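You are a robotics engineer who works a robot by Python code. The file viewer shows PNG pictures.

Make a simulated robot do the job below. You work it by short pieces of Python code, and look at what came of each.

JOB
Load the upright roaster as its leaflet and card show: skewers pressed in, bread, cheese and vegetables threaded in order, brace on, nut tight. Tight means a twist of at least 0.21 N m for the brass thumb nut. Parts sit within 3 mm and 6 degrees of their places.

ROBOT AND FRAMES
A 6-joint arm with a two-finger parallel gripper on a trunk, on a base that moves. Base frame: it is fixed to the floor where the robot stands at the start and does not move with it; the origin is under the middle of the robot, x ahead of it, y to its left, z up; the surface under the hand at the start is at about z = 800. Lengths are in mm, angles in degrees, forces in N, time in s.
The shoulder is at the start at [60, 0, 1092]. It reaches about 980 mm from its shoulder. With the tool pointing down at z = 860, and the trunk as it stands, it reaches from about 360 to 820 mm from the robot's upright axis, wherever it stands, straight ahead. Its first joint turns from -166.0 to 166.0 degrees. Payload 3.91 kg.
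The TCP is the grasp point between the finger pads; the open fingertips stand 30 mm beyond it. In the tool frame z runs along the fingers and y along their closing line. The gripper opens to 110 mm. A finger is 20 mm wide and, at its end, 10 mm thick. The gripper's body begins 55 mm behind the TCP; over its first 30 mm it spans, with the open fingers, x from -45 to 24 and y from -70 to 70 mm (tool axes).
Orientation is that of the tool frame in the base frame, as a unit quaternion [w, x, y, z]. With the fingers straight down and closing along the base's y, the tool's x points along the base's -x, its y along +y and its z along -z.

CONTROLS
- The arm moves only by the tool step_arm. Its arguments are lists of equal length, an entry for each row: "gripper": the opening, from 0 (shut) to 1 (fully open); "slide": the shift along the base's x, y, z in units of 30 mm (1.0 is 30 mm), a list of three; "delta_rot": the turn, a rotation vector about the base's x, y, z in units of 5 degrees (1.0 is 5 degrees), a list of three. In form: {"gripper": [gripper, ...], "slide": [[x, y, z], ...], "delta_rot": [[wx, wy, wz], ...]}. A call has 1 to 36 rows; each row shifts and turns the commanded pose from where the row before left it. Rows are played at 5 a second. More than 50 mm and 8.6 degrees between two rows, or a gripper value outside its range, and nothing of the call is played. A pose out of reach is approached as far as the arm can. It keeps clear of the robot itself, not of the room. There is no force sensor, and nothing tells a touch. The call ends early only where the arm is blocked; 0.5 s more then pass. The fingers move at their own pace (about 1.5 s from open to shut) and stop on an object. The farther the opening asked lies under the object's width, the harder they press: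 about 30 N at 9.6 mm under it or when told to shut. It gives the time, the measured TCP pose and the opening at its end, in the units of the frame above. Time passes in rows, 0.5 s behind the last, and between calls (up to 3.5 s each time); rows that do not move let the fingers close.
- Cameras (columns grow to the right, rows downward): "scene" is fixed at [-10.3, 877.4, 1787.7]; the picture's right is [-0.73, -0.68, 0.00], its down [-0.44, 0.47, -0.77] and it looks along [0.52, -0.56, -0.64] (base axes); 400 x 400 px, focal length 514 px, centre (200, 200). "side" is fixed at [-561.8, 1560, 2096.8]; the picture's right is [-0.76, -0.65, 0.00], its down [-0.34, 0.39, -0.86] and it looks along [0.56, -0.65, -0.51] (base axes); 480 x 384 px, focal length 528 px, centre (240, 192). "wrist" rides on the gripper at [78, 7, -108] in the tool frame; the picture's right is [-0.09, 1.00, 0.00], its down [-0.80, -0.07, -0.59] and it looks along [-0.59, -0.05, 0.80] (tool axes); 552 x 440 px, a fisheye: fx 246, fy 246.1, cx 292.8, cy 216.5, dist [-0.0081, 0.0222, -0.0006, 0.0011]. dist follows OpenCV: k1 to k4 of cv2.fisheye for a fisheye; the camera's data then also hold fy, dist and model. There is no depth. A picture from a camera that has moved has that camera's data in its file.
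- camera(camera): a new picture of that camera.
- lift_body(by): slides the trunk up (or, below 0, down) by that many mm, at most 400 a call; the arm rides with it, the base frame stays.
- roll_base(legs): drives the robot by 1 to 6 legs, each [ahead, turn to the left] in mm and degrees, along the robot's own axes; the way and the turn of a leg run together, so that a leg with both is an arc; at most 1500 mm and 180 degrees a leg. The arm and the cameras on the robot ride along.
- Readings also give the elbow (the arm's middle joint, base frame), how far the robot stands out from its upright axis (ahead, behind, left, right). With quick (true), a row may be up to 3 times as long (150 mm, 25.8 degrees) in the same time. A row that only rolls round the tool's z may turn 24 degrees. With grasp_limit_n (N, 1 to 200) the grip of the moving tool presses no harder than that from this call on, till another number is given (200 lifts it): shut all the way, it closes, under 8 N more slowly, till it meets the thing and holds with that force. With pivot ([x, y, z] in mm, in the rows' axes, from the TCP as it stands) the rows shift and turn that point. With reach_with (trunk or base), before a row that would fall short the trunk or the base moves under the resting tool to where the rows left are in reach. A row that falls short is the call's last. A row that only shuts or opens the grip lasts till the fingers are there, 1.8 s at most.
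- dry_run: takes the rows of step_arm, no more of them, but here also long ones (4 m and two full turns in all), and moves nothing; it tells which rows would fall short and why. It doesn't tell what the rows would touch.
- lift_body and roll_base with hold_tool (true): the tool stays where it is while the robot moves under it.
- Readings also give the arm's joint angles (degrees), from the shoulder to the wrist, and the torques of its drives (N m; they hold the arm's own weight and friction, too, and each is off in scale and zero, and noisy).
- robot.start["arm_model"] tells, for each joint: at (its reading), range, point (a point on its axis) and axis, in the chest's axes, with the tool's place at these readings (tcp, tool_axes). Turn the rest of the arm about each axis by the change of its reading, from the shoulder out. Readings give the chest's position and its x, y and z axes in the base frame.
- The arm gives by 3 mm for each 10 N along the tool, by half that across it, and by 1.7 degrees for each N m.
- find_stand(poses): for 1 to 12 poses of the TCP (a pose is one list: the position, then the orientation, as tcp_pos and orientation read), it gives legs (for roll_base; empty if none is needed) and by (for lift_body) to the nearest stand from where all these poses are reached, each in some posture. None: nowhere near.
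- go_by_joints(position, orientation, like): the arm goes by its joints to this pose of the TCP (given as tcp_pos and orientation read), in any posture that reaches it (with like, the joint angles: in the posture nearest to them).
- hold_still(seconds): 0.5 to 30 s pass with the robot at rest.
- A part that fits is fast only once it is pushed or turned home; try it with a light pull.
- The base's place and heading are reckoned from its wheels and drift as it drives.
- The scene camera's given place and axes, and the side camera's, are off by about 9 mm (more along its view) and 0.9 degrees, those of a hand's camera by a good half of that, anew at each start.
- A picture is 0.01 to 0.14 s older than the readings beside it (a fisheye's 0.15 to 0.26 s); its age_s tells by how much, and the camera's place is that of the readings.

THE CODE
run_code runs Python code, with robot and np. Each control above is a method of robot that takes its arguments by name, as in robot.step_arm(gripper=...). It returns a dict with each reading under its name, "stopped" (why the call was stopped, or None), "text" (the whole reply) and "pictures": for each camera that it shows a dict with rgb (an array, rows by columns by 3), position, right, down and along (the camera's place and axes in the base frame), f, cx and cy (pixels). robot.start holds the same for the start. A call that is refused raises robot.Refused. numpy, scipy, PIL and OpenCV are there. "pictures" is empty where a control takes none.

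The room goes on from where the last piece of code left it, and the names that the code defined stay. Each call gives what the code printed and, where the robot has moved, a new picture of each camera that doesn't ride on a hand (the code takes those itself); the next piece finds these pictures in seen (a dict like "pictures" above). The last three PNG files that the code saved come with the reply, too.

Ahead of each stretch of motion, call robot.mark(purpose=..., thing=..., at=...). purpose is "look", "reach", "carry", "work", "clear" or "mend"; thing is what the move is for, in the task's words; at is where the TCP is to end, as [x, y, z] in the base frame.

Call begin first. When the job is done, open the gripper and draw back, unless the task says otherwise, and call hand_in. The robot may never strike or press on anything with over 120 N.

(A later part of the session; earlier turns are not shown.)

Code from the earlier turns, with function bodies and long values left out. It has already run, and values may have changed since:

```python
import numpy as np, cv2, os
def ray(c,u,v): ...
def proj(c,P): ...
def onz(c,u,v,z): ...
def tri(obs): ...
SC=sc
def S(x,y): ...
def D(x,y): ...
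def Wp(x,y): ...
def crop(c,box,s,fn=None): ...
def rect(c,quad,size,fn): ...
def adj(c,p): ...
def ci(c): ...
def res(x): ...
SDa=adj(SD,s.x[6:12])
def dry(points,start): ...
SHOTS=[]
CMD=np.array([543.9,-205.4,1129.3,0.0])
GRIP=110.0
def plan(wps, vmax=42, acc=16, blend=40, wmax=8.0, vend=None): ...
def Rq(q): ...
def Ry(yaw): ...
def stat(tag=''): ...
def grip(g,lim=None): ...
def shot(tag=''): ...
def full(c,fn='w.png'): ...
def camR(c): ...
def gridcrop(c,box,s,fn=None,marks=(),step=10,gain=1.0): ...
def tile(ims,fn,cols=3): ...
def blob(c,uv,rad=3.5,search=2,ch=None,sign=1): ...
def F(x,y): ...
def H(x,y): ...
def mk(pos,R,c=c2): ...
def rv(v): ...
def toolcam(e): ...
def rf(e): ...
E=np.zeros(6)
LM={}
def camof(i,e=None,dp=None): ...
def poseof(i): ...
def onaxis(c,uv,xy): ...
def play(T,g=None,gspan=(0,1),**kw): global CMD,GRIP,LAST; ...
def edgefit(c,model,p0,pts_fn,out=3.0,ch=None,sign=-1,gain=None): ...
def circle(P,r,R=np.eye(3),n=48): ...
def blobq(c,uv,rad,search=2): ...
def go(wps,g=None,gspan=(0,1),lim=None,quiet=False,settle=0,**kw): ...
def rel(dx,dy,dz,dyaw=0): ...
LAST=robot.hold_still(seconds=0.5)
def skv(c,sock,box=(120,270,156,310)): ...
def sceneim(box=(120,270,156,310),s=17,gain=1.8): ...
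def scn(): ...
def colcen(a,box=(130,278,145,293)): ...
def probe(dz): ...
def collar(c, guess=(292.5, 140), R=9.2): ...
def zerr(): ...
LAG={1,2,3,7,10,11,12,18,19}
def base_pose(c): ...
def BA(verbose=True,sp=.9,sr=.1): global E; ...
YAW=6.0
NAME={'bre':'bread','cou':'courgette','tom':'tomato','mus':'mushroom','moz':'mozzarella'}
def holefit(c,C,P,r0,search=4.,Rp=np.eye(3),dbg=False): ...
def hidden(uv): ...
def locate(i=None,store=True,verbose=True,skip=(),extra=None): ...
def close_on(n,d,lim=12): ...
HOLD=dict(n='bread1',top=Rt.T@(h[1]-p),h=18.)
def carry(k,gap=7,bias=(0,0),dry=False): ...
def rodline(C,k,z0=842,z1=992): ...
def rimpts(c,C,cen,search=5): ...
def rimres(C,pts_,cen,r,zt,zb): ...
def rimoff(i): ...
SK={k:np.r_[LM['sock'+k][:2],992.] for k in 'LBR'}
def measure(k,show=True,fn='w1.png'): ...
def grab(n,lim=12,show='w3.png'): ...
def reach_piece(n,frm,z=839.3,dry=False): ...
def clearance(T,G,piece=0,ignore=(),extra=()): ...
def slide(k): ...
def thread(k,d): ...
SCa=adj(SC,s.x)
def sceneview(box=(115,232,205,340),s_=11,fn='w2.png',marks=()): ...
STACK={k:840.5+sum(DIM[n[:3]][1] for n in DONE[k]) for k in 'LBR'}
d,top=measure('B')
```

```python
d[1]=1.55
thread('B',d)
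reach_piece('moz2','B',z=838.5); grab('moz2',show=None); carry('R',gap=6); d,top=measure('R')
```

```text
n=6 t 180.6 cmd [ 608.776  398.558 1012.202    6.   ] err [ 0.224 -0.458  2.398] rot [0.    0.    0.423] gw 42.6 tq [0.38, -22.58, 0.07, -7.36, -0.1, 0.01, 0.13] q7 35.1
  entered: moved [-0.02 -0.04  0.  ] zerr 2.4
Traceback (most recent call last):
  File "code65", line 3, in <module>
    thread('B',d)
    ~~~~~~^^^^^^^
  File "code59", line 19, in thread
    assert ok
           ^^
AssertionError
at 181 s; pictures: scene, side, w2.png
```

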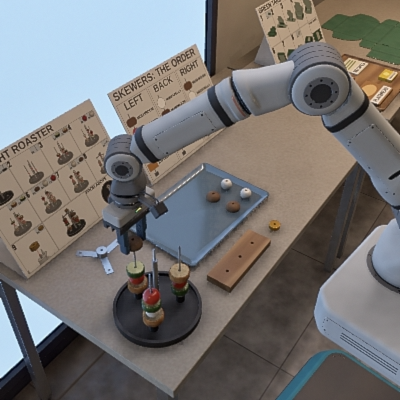

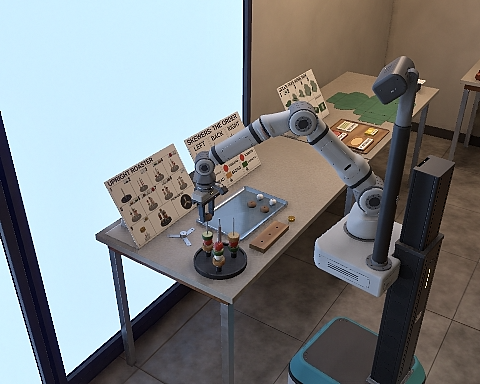

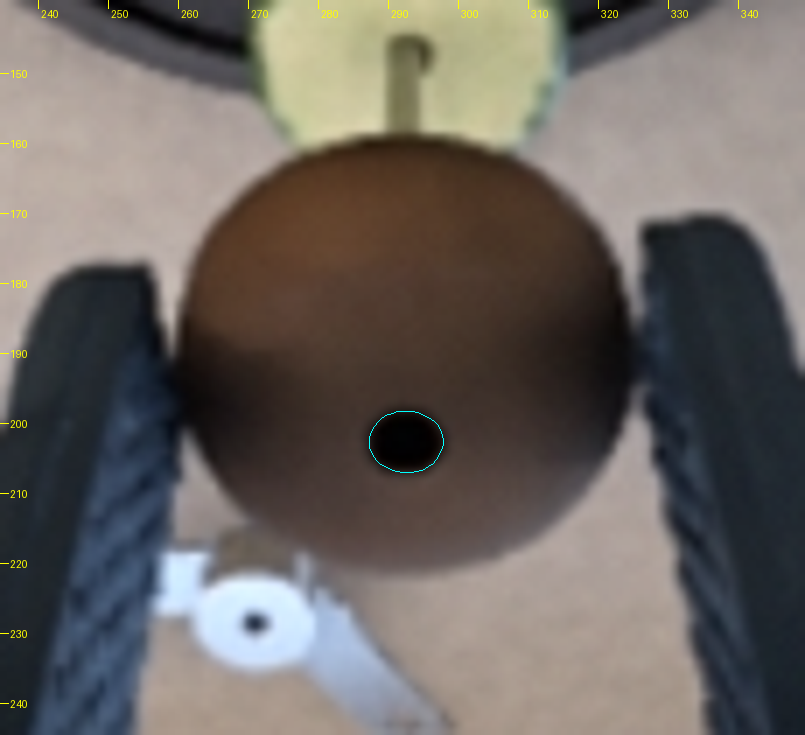

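```python
def thread(k,d):
    n=HOLD['n']; bot=HOLD['top'][2]+HOLD['h']; zend=max(943.5 if k=='B' else 953.5,STACK[k]+bot+1.5)
    robot.mark(purpose='work',thing=NAME[n[:3]],at=[float(CMD[0]+d[0]),float(CMD[1]+d[1]),float(zend)])
    if np.hypot(*d[:2])>2.0:
        go([rel(d[0],d[1],-1)],vmax=5,acc=3,settle=2); d,top=measure(k); assert np.hypot(*d[:2])<2.0
    if np.hypot(*d[:2])<.5: d=np.r_[0,0,d[2]]
    t0=LAST['joint torques'][1]
    go([rel(d[0],d[1],-1.5),rel(d[0],d[1],d[2]-min(11,HOLD['h']-10))],vmax=7,acc=3.5,blend=2,settle=1)
    c=shot(n+' entered'); LAG.add(len(SHOTS)-1); h=holefit(c,toolcam(E),HOLD['top'],3.,search=4)
    mv=None if h is None else h[1]-HOLD['top']; dt=LAST['joint torques'][1]-t0; print('  entered: moved',None if mv is None else mv.round(2),'zerr %.1f dtq %.1f'%(zerr(),dt))
    ok=mv is not None and np.linalg.norm(mv)<.7 and dt<2.2
    if not ok: gridcrop(c,(235,140,350,245),7,'w2.png',gain=1.2,marks=[proj(toolcam(E),circle(HOLD['top'],3.1))])
    assert ok
    slide(k)
slide('B')
reach_piece('moz2','B',z=838.5); grab('moz2',show=None); carry('R',gap=6); d,top=measure('R')
```

```text
n=6 t 182.3 cmd [608.776 398.558 943.895   6.   ] err [-1.876 -1.358  0.805] rot [-0.108 -0.12   0.423] gw 42.6 tq [-1.15, -22.99, -0.32, -6.99, 0.53, -0.24, 0.07] q7 35.3
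clear (6.9, 'B', 'body', array([609., 399., 944.,   6.])) 21
 t 187.1 cmd [719.752 -63.39  838.5     6.   ] err [-1.052 -0.31  -1.2  ] rot [ 0.12  -0.108  0.423] gw 44.8 tq [0.79, -23.87, 0.1, -5.09, 0.02, -0.02, 0.09] q7 -12.7
loc 73 at moz2 n 4 rms 0.17 dp [-0.64  0.   -0.71  0.03  0.01  0.03] pose [719.21 -64.35 836.78] -cmd [-0.54 -0.96 -1.72] rot [-0.01 -0.07  0.36]
  piece in tool [-0.78  0.84  8.12] True
closed t 189.3 cmd [719.664 -62.555 838.5     6.   ] err [-1.064 -1.745 -0.7  ] rot [ 0.12  -0.108  0.423] gw 30.6 tq [0.54, -24.15, -0.03, -5.44, 0.03, 0.08, 0.09] q7 -12.6
loc 74 moz2 held n 3 rms 0.08 dp [ 0.56 -0.19 -0.21 -0.    0.    0.04] pose [719.47 -63.95 837.51] -cmd [-0.2  -1.4  -0.99] rot [ 0.   -0.03  0.33]
  held [-1.38 -0.14  8.85] r 2.96 shift on tray [ 1.1  -0.54  0.  ] gw 30.6
clear (5.8, 'R', 'piece', array([ 528.,  337., 1033.,    6.])) 18
 t 193.0 cmd [ 527.811  336.514 1032.845    6.   ] err [-1.411  1.086  0.655] rot [ 0.12  -0.108  0.302] gw 30.6 tq [1.06, -18.22, 0.02, -6.81, 0.07, -0.06, 0.07] q7 36.1
loc 75 moz2 over R n 7 rms 0.09 dp [-0.43 -0.42  0.62 -0.05  0.01 -0.02] pose [ 526.26  337.76 1034.92] -cmd [-1.55  1.24  2.08] rot [-0.02 -0.05  0.25]
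  hole in tool [-1.27 -0.07  8.85] moved [0.11 0.07 0.  ] rim [0.11 0.81] 34 d [ 1.74 -0.48 -8.08]
at 193 s; pictures: scene, side, w1.png
```

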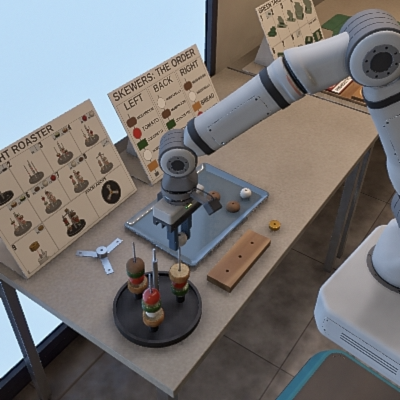

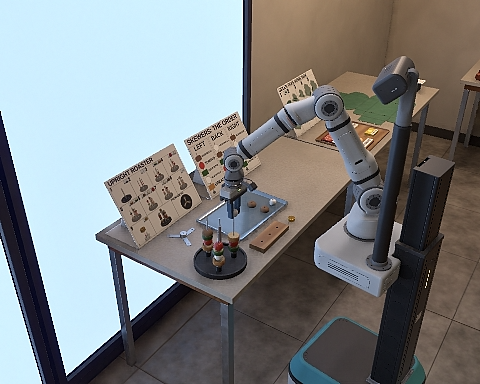

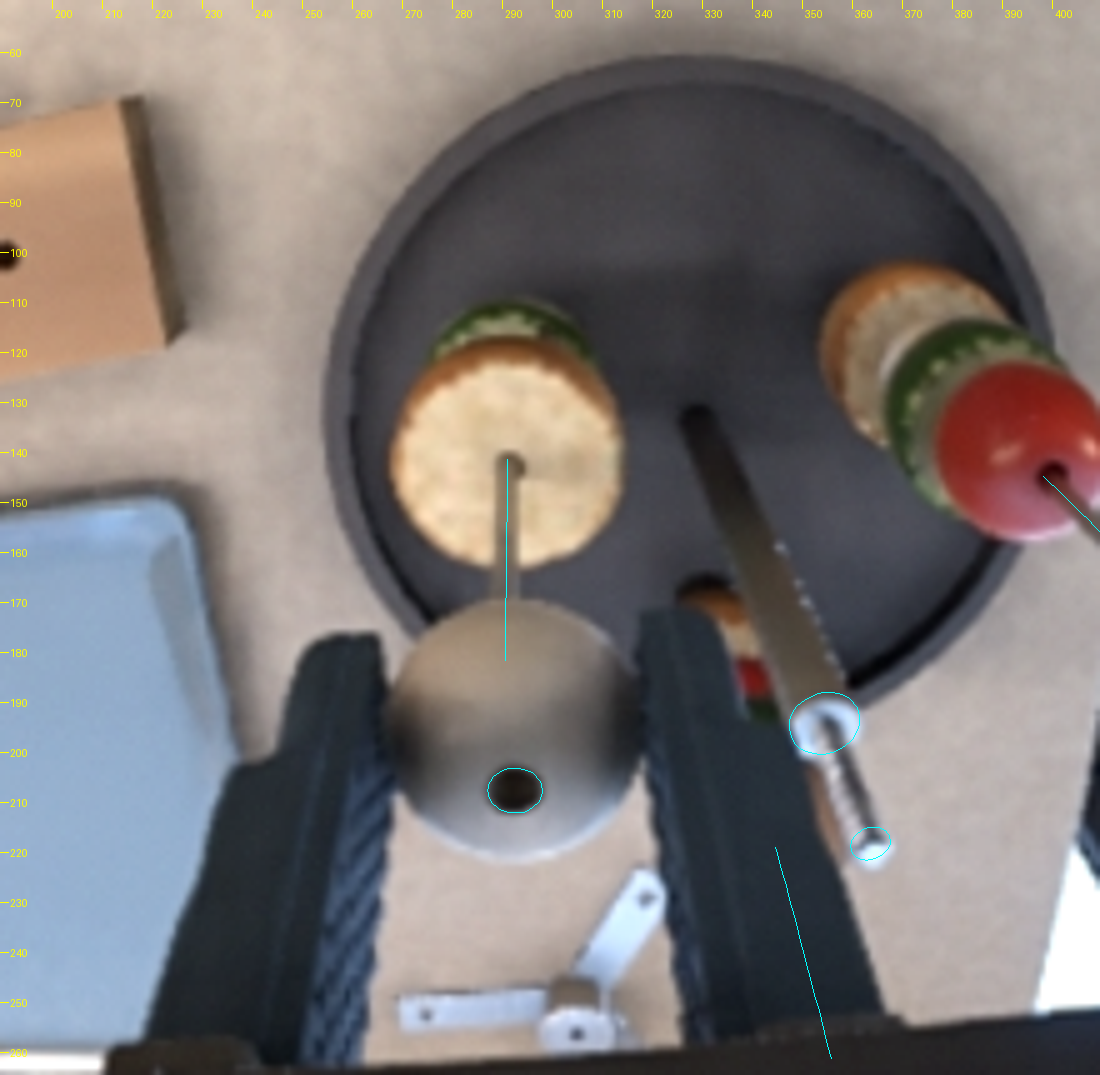

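```python
_rimoff=rimoff
def rimoff(i):
    o,n=_rimoff(i); print('  raw rim',o.round(2)); assert np.hypot(*o)<1.6
    return o*.2,n
d[:2]=[1.62,-1.12]
thread('R',d)
reach_piece('mush2','R',z=837.5); grab('mush2',show=None); carry('L',gap=6); d,top=measure('L')
```

```text
n=6 t 194.3 cmd [ 529.431  335.394 1013.766    6.   ] err [-0.331  0.506  1.234] rot [0.    0.    0.423] gw 30.6 tq [0.51, -18.81, 0.14, -6.8, 0.09, 0.05, 0.07] q7 35.8
  entered: moved [0.1  0.06 0.  ] zerr 1.2 dtq -0.6
n=5 t 195.7 cmd [529.431 335.394 953.5     6.   ] err [-1.731  0.906  0.1  ] rot [0.    0.    0.302] gw 30.6 tq [0.58, -20.0, -0.09, -6.31, 0.02, 0.05, 0.09] q7 35.9
clear (5.6, 'post', 'body', array([529., 335., 954.,   6.])) 18
 t 200.1 cmd [714.607   2.542 837.5     6.   ] err [-0.907  1.158  1.3  ] rot [ 0.006 -0.114  0.188] gw 53.7 tq [0.1, -23.44, -0.12, -5.36, 0.02, -0.04, 0.12] q7 -6.0
loc 77 at mush2 n 3 rms 0.18 dp [-1.04  0.48 -1.84 -0.    0.01  0.08] pose [712.34   3.22 837.55] -cmd [-2.26  0.68  0.05] rot [-0.02 -0.15  0.3 ]
  piece in tool [-2.22 -1.03 14.62] True
closed t 201.3 cmd [714.714   1.517 837.5     6.   ] err [-2.114  0.583  1.1  ] rot [ 0.006 -0.114 -0.041] gw 42.7 tq [0.89, -23.75, -0.03, -5.6, -0.03, 0.12, 0.17] q7 -5.6
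loc 78 mush2 held n 2 rms 0.15 dp [ 0.56 -0.04 -0.93  0.   -0.    0.04] pose [713.52   2.45 837.26] -cmd [-1.19  0.93 -0.24] rot [-0.02 -0.09 -0.05]
  held [-1.23 -0.1  14.33] r 3.16 shift on tray [ 0.17 -0.07  0.  ] gw 42.7
clear (5.3, 'L', 'piece', array([ 516.,  436., 1032.,    6.])) 19
 t 205.2 cmd [ 515.639  436.315 1032.327    6.   ] err [-2.939 -0.915  0.973] rot [ 0.006 -0.114 -0.041] gw 42.7 tq [-0.15, -20.21, -0.19, -7.68, 0.02, 0.14, 0.1] q7 44.8
loc 79 mush2 over L n 6 rms 0.12 dp [ 0.26  0.72 -0.06 -0.   -0.02 -0.02] pose [ 513.38  436.51 1033.02] -cmd [-2.26  0.2   0.69] rot [ 0.02 -0.06 -0.08]
  raw rim [-0.01 -0.12]
  hole in tool [-1.26 -0.11 14.33] moved [-0.04 -0.01  0.  ] rim [-0.   -0.02] 35 d [ 2.18 -0.22 -6.7 ]
at 205 s; pictures: scene, side, w1.png
```

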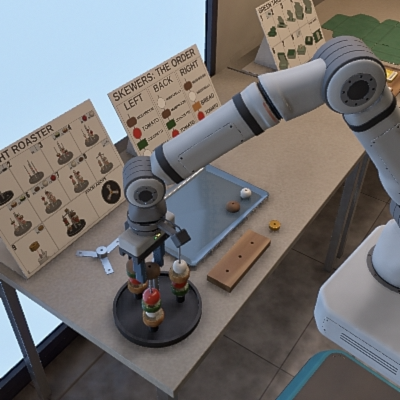

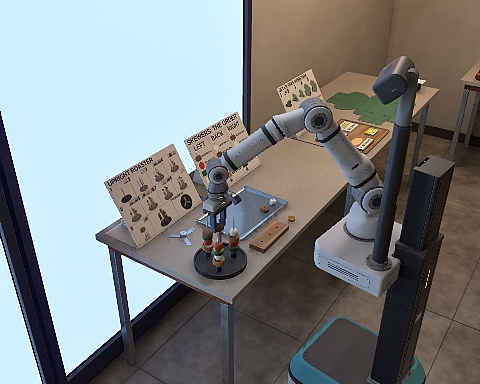

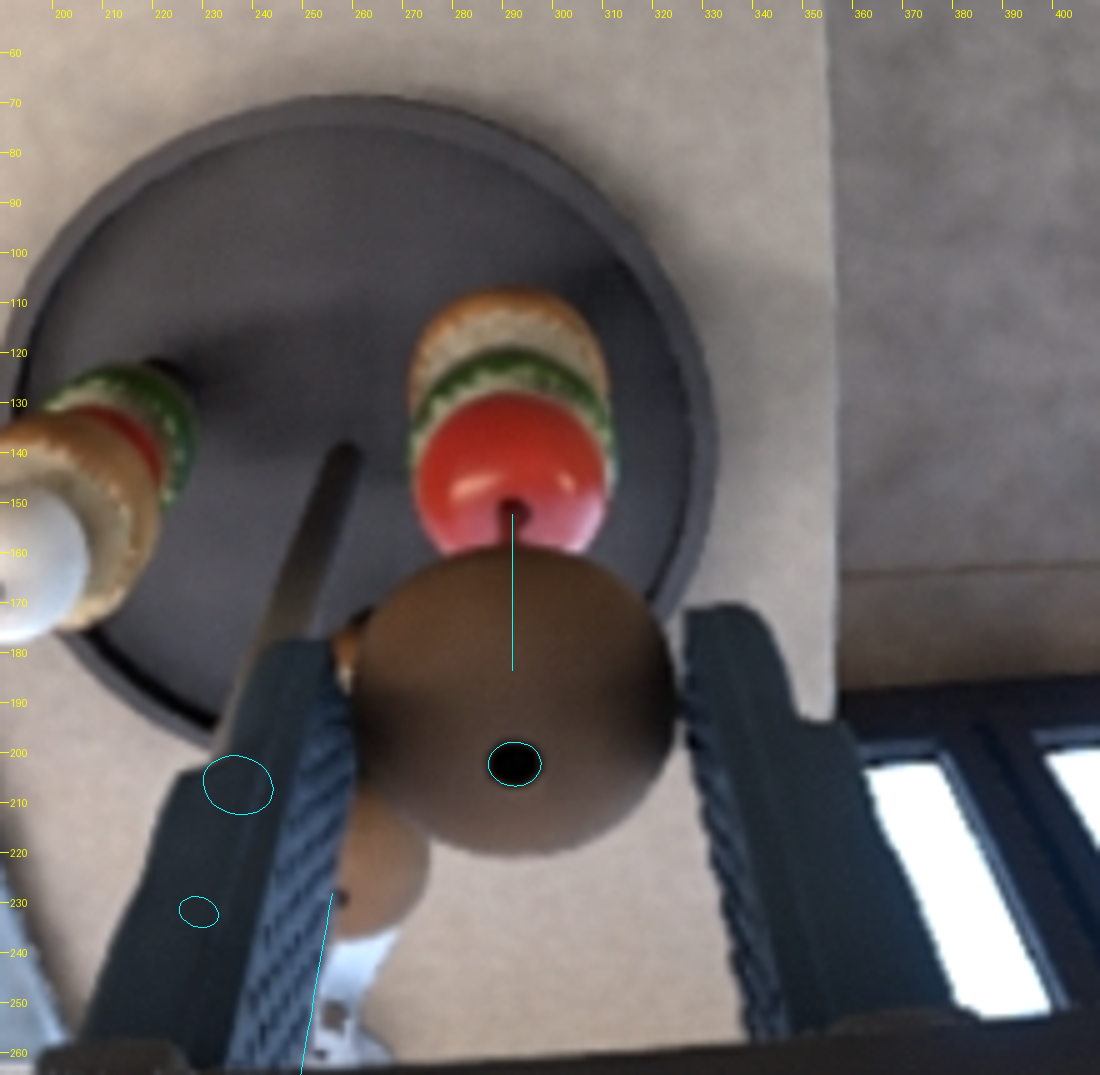

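```python
thread('L',d)
reach_piece('moz1','L',z=838.5); grab('moz1',show=None); carry('B',gap=6); d,top=measure('B')
```

```text
n=4 t 206.1 cmd [ 517.819  436.091 1031.327    6.   ] err [-2.119  0.709  0.373] rot [ 0.006 -0.114 -0.041] gw 42.7 tq [0.76, -20.33, -0.22, -7.89, 0.02, -0.06, -0.02] q7 44.7
loc 80 mush2 over L n 6 rms 0.07 dp [ 0.06 -0.    0.09 -0.01 -0.01 -0.01] pose [ 514.98  436.84 1031.79] -cmd [-2.84  0.75  0.47] rot [-0.04 -0.11 -0.08]
  raw rim [ 0.1  -0.26]
  hole in tool [-1.28 -0.08 14.33] moved [-0.05  0.02  0.  ] rim [ 0.02 -0.05] 21 d [ 0.56 -0.57 -5.47]
n=5 t 207.3 cmd [ 518.381  435.521 1015.857    6.   ] err [-2.681  0.679  0.343] rot [ 0.006 -0.114 -0.041] gw 42.7 tq [0.55, -21.05, -0.09, -7.55, 0.03, -0.07, 0.05] q7 44.6
  entered: moved [-0.04  0.02  0.  ] zerr 0.3 dtq -0.7
n=6 t 208.8 cmd [518.381 435.521 970.327   6.   ] err [-0.881  0.679  1.673] rot [ 0.114  0.006 -0.041] gw 42.7 tq [2.14, -21.03, -0.09, -6.88, -0.39, -0.28, 0.13] q7 44.3
clear (11.2, 'post', 'fing2', array([ 518.,  436., 1011.,    6.])) 21
 t 213.9 cmd [649.991 -68.834 838.5     6.   ] err [-1.991  0.934 -0.2  ] rot [-0.235  0.102  0.188] gw 44.6 tq [0.56, -21.27, -0.31, -4.44, -0.1, -0.04, 0.09] q7 -13.3
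loc 82 at moz1 n 2 rms 0.02 dp [ 0.39 -0.59 -0.2  -0.   -0.   -0.  ] pose [647.86 -68.53 837.9 ] -cmd [-2.13  0.3  -0.6 ] rot [-0.32  0.12  0.13]
  piece in tool [-2.12 -0.48  9.15] True
closed t 215.3 cmd [649.991 -68.834 838.5     6.   ] err [-1.491  1.134  0.1  ] rot [-0.235  0.102  0.188] gw 29.6 tq [1.12, -20.79, 0.2, -5.2, 0.04, 0.07, 0.05] q7 -13.3
loc 83 moz1 held n 1 rms 0.01 dp [-0.08 -0.37 -0.25 -0.    0.    0.  ] pose [647.87 -68.07 838.14] -cmd [-2.12  0.76 -0.36] rot [-0.32  0.13  0.13]
  held [-1.81 -0.13  9.39] r 2.96 shift on tray [-0.33  0.78  0.  ] gw 29.6
clear (6.4, 'B', 'piece', array([ 607.,  397., 1033.,    6.])) 18
 t 219.2 cmd [ 607.271  397.026 1033.39     6.   ] err [ 0.829 -1.326  0.81 ] rot [0.108 0.12  0.188] gw 29.6 tq [0.16, -22.29, 0.33, -8.27, 0.04, 0.07, 0.13] q7 34.9
loc 84 moz1 over B n 4 rms 0.07 dp [ 0.13  0.02  0.26 -0.02 -0.01 -0.01] pose [ 608.38  396.05 1034.85] -cmd [ 1.11 -0.98  1.46] rot [0.08 0.12 0.1 ]
  raw rim [-0.14 -0.39]
  hole in tool [-1.71 -0.18  9.39] moved [ 0.09 -0.05  0.  ] rim [-0.03 -0.08] 47 d [-0.97  0.9  -7.46]
at 219 s; pictures: scene, side, w1.png
```

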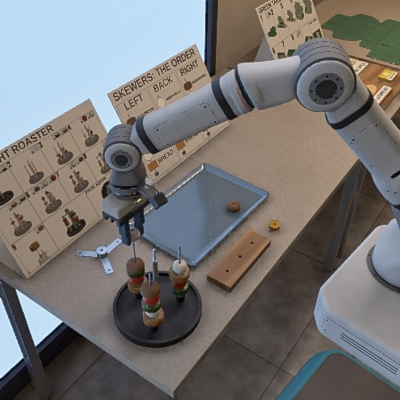

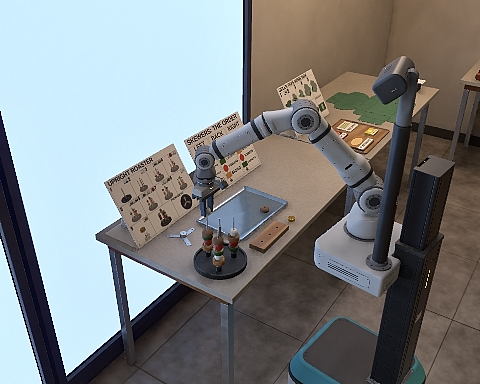

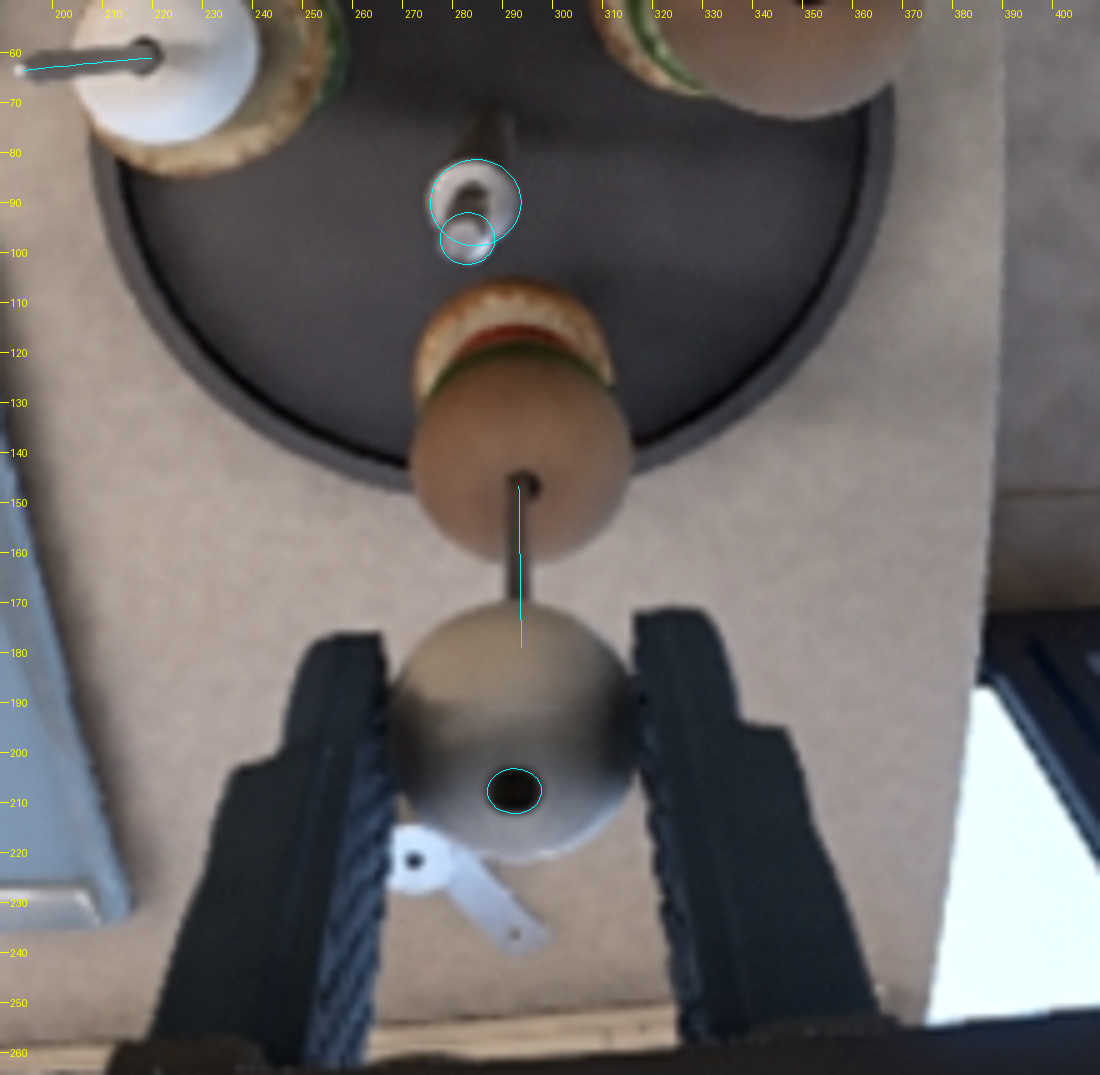

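```python
d[1]-=.25
thread('B',d)
reach_piece('mush1','B',z=837.5); grab('mush1',show=None); carry('R',gap=6); d,top=measure('R'); full(SHOTS[-1],'w2.png')
```

```text
n=6 t 220.7 cmd [ 606.297  397.679 1014.93     6.   ] err [ 0.103 -1.279  0.27 ] rot [0.108 0.12  0.188] gw 29.6 tq [0.94, -21.96, -0.11, -7.75, 0.14, 0.11, 0.09] q7 35.1
  entered: moved [ 0.09 -0.06  0.  ] zerr 0.3 dtq 0.3
n=6 t 222.2 cmd [606.297 397.679 965.39    6.   ] err [ 0.403 -0.079  1.51 ] rot [ 0.006 -0.114  0.074] gw 29.6 tq [-2.71, -21.11, 0.13, -5.41, 0.9, 0.45, 0.04] q7 35.4
clear (16.9, 'B', 'fing', array([ 607.,  389., 1034.,    6.])) 19
 t 226.9 cmd [644.818  -2.88  837.5     6.   ] err [-1.718 -2.12   2.   ] rot [ 0.12  -0.108  0.074] gw 54.0 tq [0.87, -21.06, -0.2, -4.54, -0.06, 0.04, 0.18] q7 -6.8
loc 86 at mush1 n 1 rms 0.01 dp [-0.1  -0.22 -0.07 -0.    0.   -0.  ] pose [643.17  -4.29 839.79] -cmd [-1.65 -1.41  2.29] rot [ 0.09 -0.17  0.04]
  piece in tool [-1.74  1.21 16.93] True
closed t 228.0 cmd [644.692  -1.678 837.5     6.   ] err [-0.192 -0.322  1.4  ] rot [ 0.006 -0.114  0.074] gw 42.9 tq [-0.06, -21.01, -0.07, -3.97, -0.06, 0.0, 0.14] q7 -6.4
no landmarks
  held [-0.56 -0.08 16.03] r 3.15 shift on tray [-0.7   0.98  0.  ] gw 42.9
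clear (7.0, 'R', 'piece', array([ 529.,  337., 1034.,    6.])) 16
 t 231.3 cmd [ 528.628  336.544 1034.032    6.   ] err [-2.628  0.356  0.768] rot [0.108 0.12  0.188] gw 42.2 tq [0.89, -18.02, 0.02, -6.8, 0.02, -0.01, 0.08] q7 35.9
loc 88 mush1 over R n 4 rms 0.08 dp [ 0.47 -1.23  0.71 -0.04 -0.01  0.01] pose [ 527.52  335.77 1035.65] -cmd [-1.11 -0.77  1.62] rot [0.03 0.13 0.14]
  raw rim [-0.28  0.06]
  hole in tool [-0.62 -0.06 16.03] moved [-0.06  0.02  0.  ] rim [-0.06  0.01] 35 d [ 1.08  0.74 -7.62]
at 231 s; pictures: scene, side, w1.png, w2.png
```

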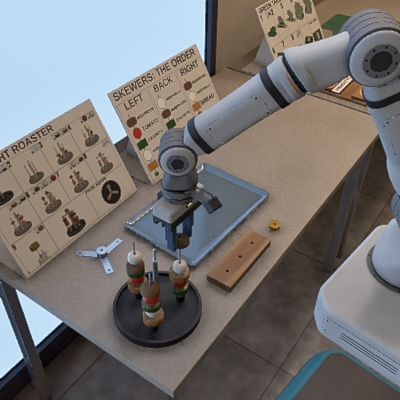

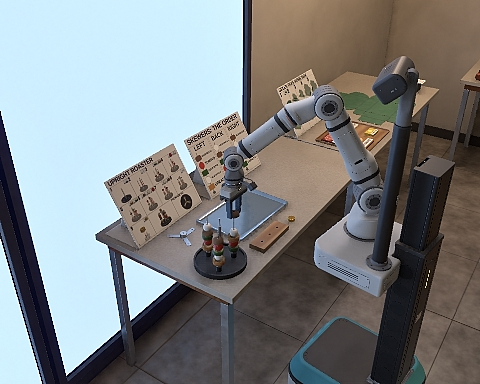

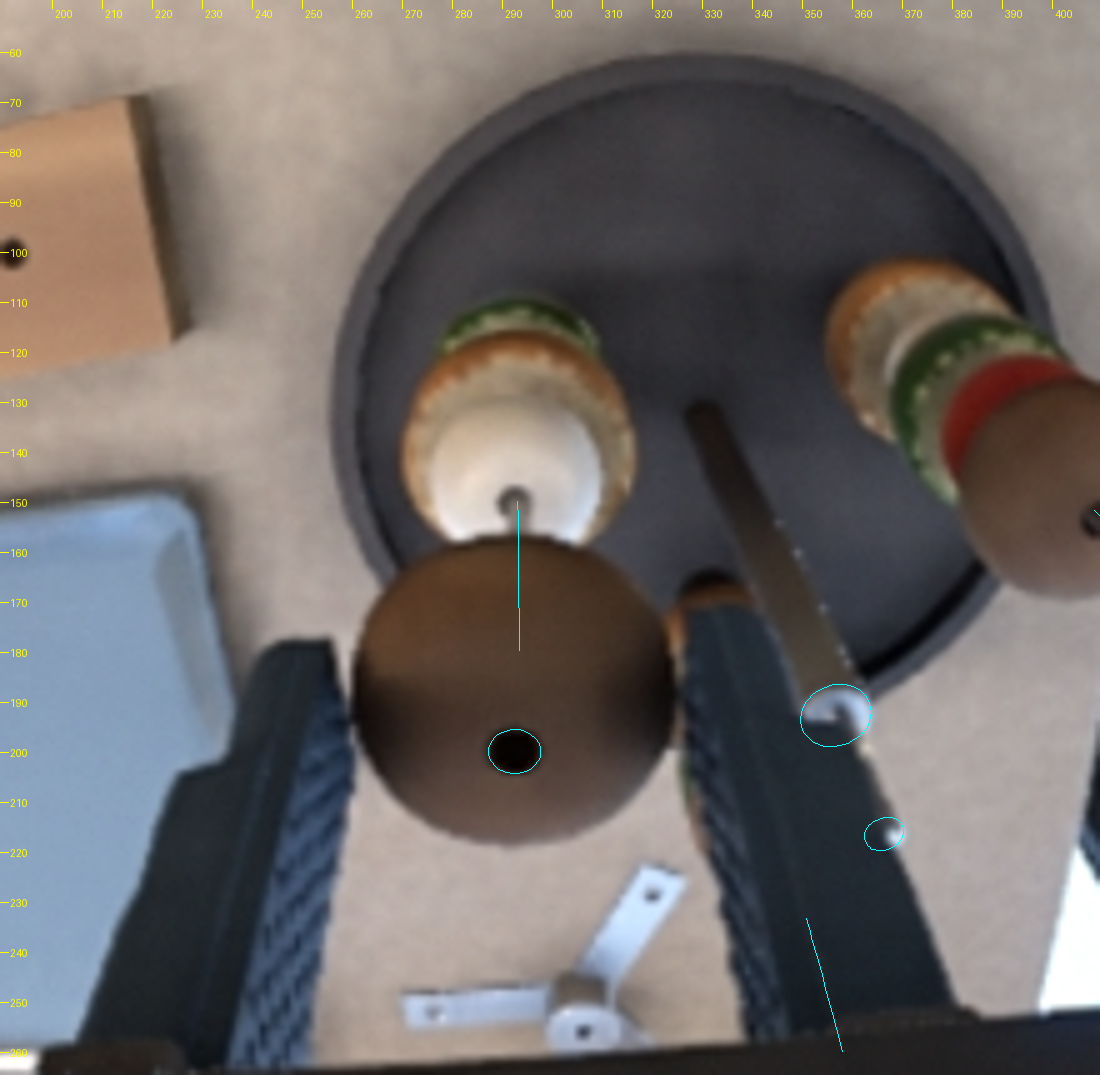

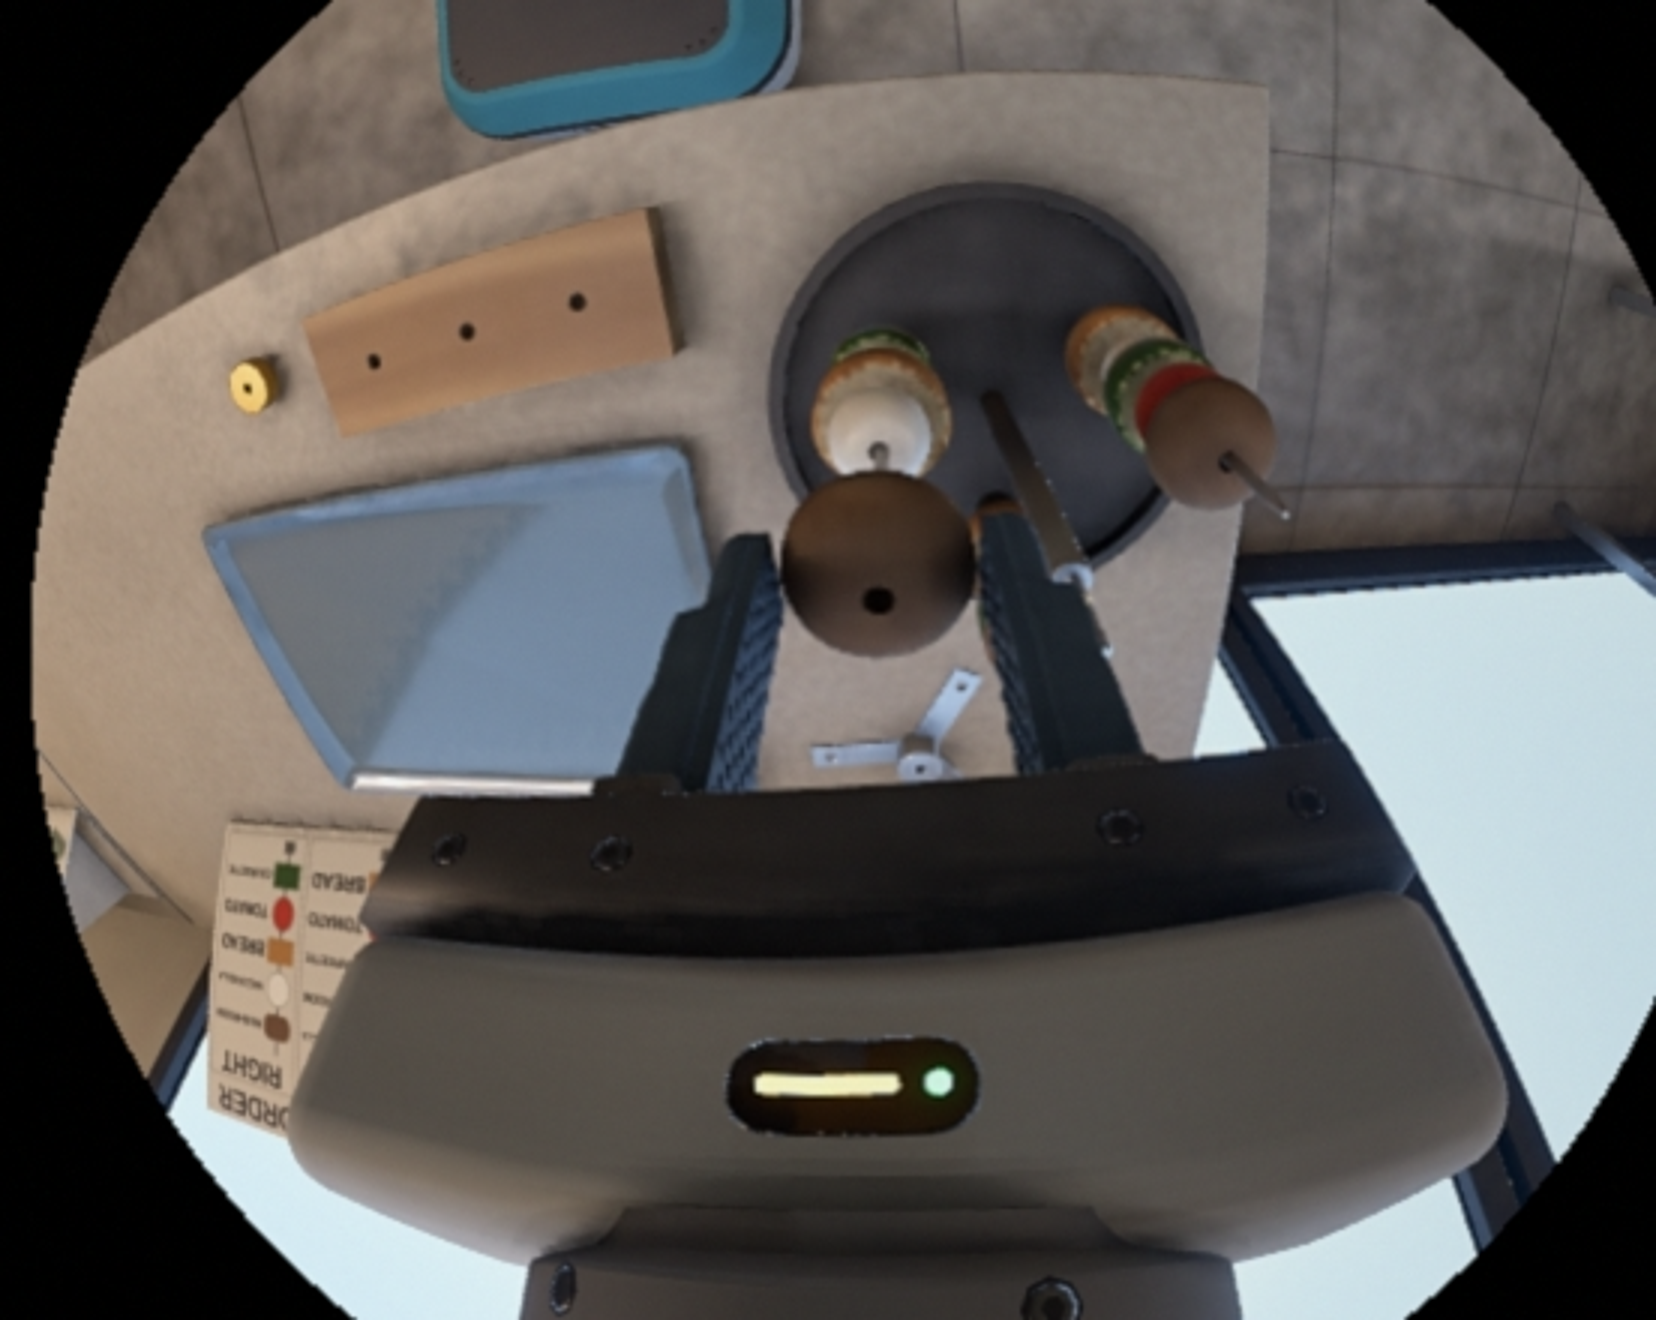

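```python
thread('R',d)
def K(x,y): return (190+x/5-.5,50+y/5-.5)
bo={'br_c':{38:K(586,1034),50:K(578,1032),62:K(580,1029),75:K(577,1034),88:K(583,1031),46:K(409,857),58:K(414,857),71:K(417,862),84:K(414,860),1:F(1366,686),0:H(1019,406)},
    'br_a':{38:K(654,895),50:K(646,894),62:K(650,890),88:K(653,894),1:F(1405,611),0:H(1036,365),3:F(1196,701),23:F(1410,732)},
    'br_b':{38:K(433,1015),50:K(428,1013),62:K(429,1009),75:K(426,1015),88:K(434,1013),1:F(1296,688)},
    'br_d':{46:K(511,935),58:K(515,930),84:K(515,935),34:(190+0,0)}}
bo['br_d']={46:K(511,935),58:K(515,930),84:K(515,935),34:K(513,934)}
sc_={'br_c':S(356,874),'br_a':S(379,945),'br_b':S(413,845),'br_d':S(281,886)}
for n,o in bo.items():
    ob=[(camof(i),*blob(SHOTS[i],uv,rad=2.5,search=1)) for i,uv in o.items()]+[(SCa,*blob(SC,sc_[n][1:],rad=2,search=1))]*3
    P,r_=tri(ob); LM[n]=P; print(n,P,np.abs(r_).max(1))
for n in 'abd':
    v=LM['br_'+n]-LM['br_c']; print(n,np.hypot(*v[:2]),np.degrees(np.arctan2(v[1],v[0])),v[2])
for k in 'LBR':
    v=SK[k]-LM['posttop']; print(k,np.hypot(*v[:2]),np.degrees(np.arctan2(v[1],v[0])))
C=camof(88); gridcrop(SHOTS[88],(260,215,335,265),16,'w1.png',marks=[proj(C,circle(LM['br_c'],13)),proj(C,circle(LM['br_c']-[0,0,14],13)),proj(C,circle(LM['br_a'],3)),proj(C,circle(LM['br_b'],3))])
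c0=dict(SCa); gridcrop(c0,(70,232,130,280),20,'w2.png',marks=[proj(SCa,circle(LM['br_c'],13)),proj(SCa,circle(LM['br_c']-[0,0,14],13))])
print('leaflet',tri([(SCa,*S(97,977)[1:]),(SDa,*D(355,772)[1:])])[0],onz(SCa,*S(97,977)[1:],801),onz(SCa,*S(480,665)[1:],801))
```

```text
n=6 t 232.6 cmd [ 529.71   337.284 1016.416    6.   ] err [ 0.19  -0.484 -0.516] rot [0.108 0.12  0.188] gw 42.2 tq [0.33, -18.32, -0.12, -7.74, -0.03, -0.02, 0.14] q7 35.8
  entered: moved [-0.06  0.01  0.  ] zerr -0.5 dtq -0.3
n=5 t 234.0 cmd [529.71  337.284 972.032   6.   ] err [ 0.29  -0.984 -0.432] rot [0.114 0.006 0.188] gw 42.2 tq [0.34, -17.08, -0.06, -4.95, -0.12, 0.01, 0.16] q7 35.8
br_c [781.705 365.921 818.225] [0.2 0.1 0.  0.2 0.3 0.2 0.2 0.1 0.2 0.  0.5 0.1 0.1 0.1]
br_a [727.861 388.758 801.886] [0.1 0.4 0.1 0.2 0.2 0.1 0.1 0.3 0.  0.  0. ]
br_b [788.54  308.315 801.82 ] [0.1 0.4 0.1 0.3 0.1 0.2 0.1 0.1 0.1]
br_d [830.051 400.534 799.52 ] [0.5 0.3 0.2 0.2 0.  0.  0. ]
a 58.48721816525031 157.01716966475078 -16.339211439882206
b 58.01036353728733 -83.23423445874613 -16.404995628622487
d 59.45814066498664 35.60029674440971 -18.705344497048372
L 57.99110205357659 126.94243137935388
B 57.79783572076358 7.0469807662445865
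R 58.024510580560616 -112.84235523160274
leaflet [864.323 540.188 789.452] [853.406 544.075 801.   ] [909.372 125.401 801.   ]
at 235 s; pictures: scene, side, w1.png, w2.png
```

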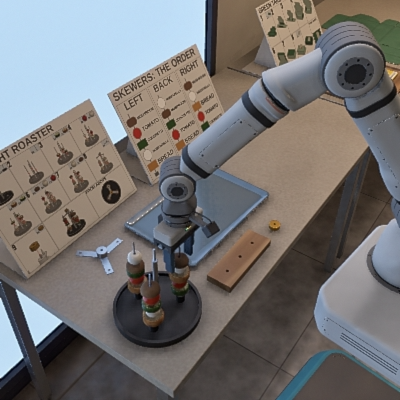

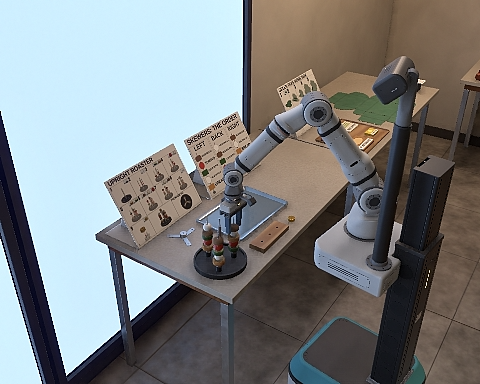

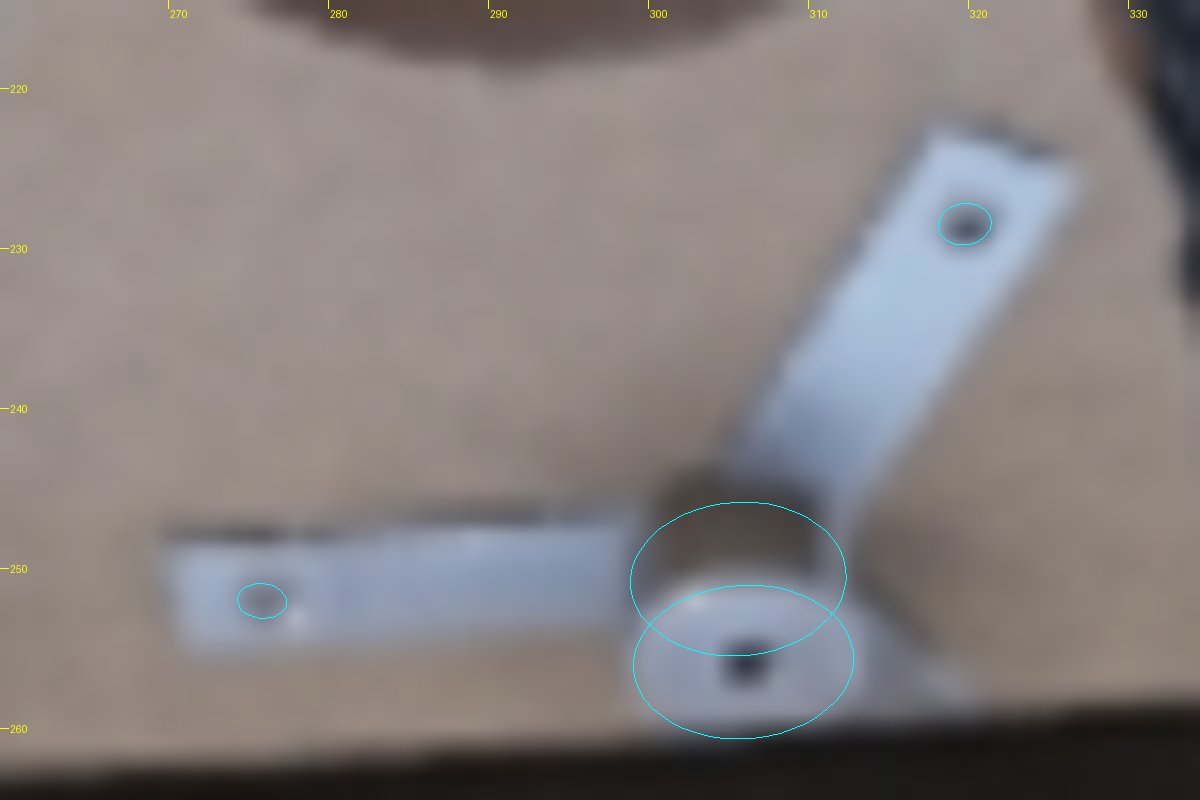

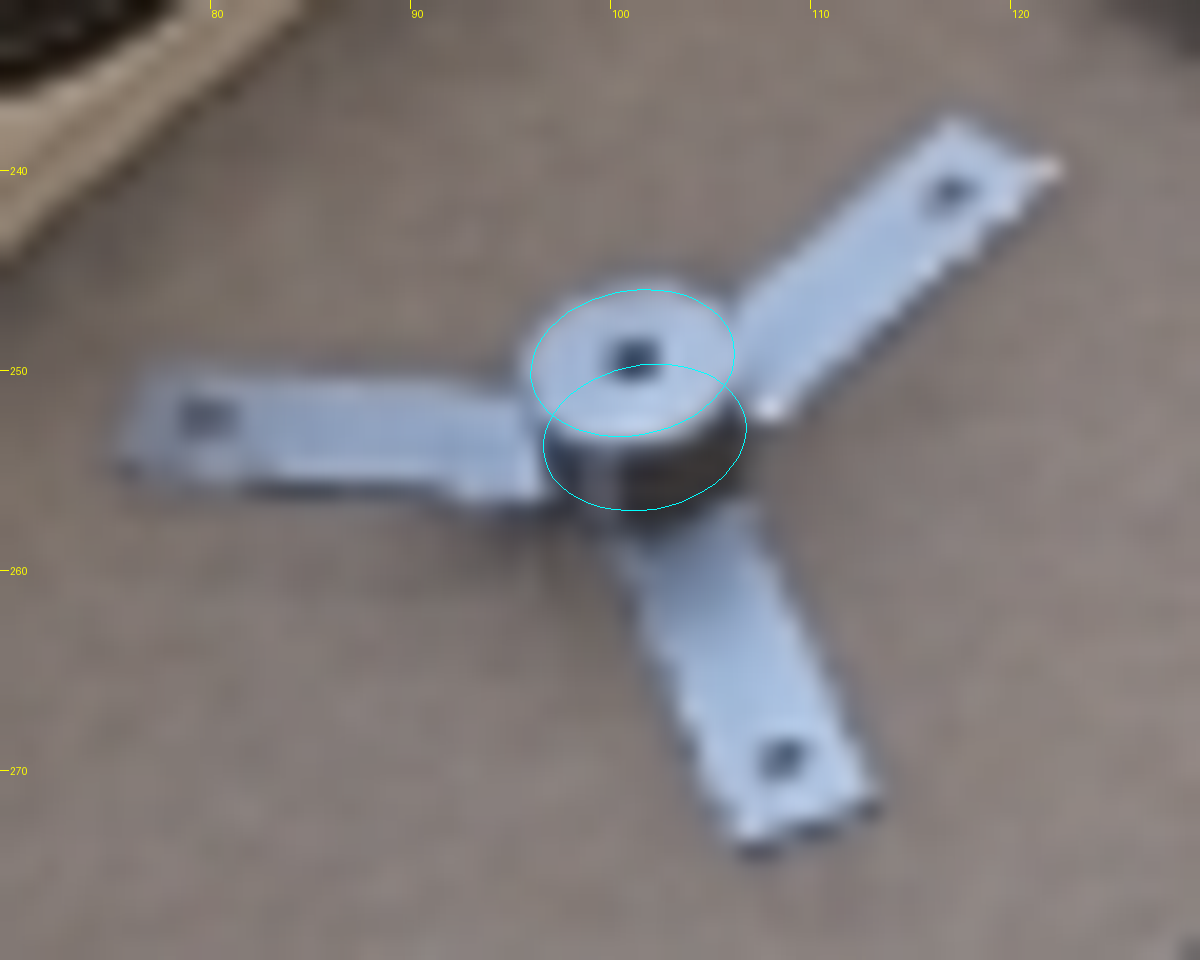

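```python
FOOD=[('food'+k,np.r_[SK[k][:2],955.],23.5) for k in 'LBR']
tgt=LM['br_c'][:2]
T=plan([[*CMD[:2],1048,YAW],[700,352,1048,22],[*tgt,930,37],[*tgt,838,37]],blend=[22,60,35],vmax=42,acc=12); T=np.vstack([T,T[-1:],T[-1:]])
G=np.full(len(T),42.); G[:np.argmax(T[:,2]>1030)+1]=GRIP
print(T.round(0)); print(clearance(T,G,extra=FOOD[:2]))
dd=np.diff(np.vstack([CMD,T]),axis=0); print(robot.dry_run(gripper=[.4]*len(T),slide=(dd[:,:3]/30).tolist(),delta_rot=[[0,0,float(a/5)] for a in dd[:,3]])['text'])
assert clearance(T,G,extra=FOOD[:2])[0]>5
robot.mark(purpose='reach',thing='brace',at=[float(tgt[0]),float(tgt[1]),837.])
play(T,G); stat()
c=shot('at brace'); iB=len(SHOTS)-1; full(c,'w1.png')
C=camof(iB); p,Rt=poseof(iB)
for n in 'cabd': print(n,holefit(c,C,LM['br_'+n]+[0,0,0 if n=='c' else 803-LM['br_'+n][2]],3.2,search=6))
print(p)
```

```text
[[ 530.  337.  980.    6.]
 [ 530.  337.  999.    6.]
 [ 530.  337. 1029.    6.]
 [ 558.  340. 1048.    9.]
 [ 596.  343. 1048.   12.]
 [ 635.  346. 1048.   16.]
 [ 673.  350. 1044.   20.]
 [ 708.  354. 1026.   24.]
 [ 734.  358.  998.   28.]
 [ 756.  362.  967.   32.]
 [ 775.  365.  933.   36.]
 [ 782.  366.  895.   37.]
 [ 782.  366.  865.   37.]
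 [ 782.  366.  846.   37.]
 [ 782.  366.  838.   37.]
 [ 782.  366.  838.   37.]
 [ 782.  366.  838.   37.]]
(8.5, 'post', 'fing', array([ 541.,  338., 1036.,    7.]))
every row is in reach
 t 238.3 cmd [781.705 365.921 838.     37.   ] err [-1.605 -0.621 -0.9  ] rot [ 0.109  0.036 -0.166] gw 42.5 tq [0.38, -29.44, -0.09, -7.72, 0.04, -0.01, 0.12] q7 -6.6
c (array([292.621, 198.719]), array([781.129, 366.765, 818.225]), np.float64(3.2903528142404794), np.float64(0.07971474711576094))
a (array([368.958, 139.328]), array([727.546, 388.702, 803.   ]), np.float64(3.3345808741270155), np.float64(0.11126636556808835))
b (array([210.192, 153.319]), array([787.106, 309.363, 803.   ]), np.float64(3.395963206368025), np.float64(0.08823495161460464))
d (array([299.341, 247.626]), array([825.689, 400.604, 803.   ]), np.float64(3.000071571313562), np.float64(0.2566812136372558))
[779.577 365.632 837.501]
at 238 s; pictures: scene, side, w1.png
```

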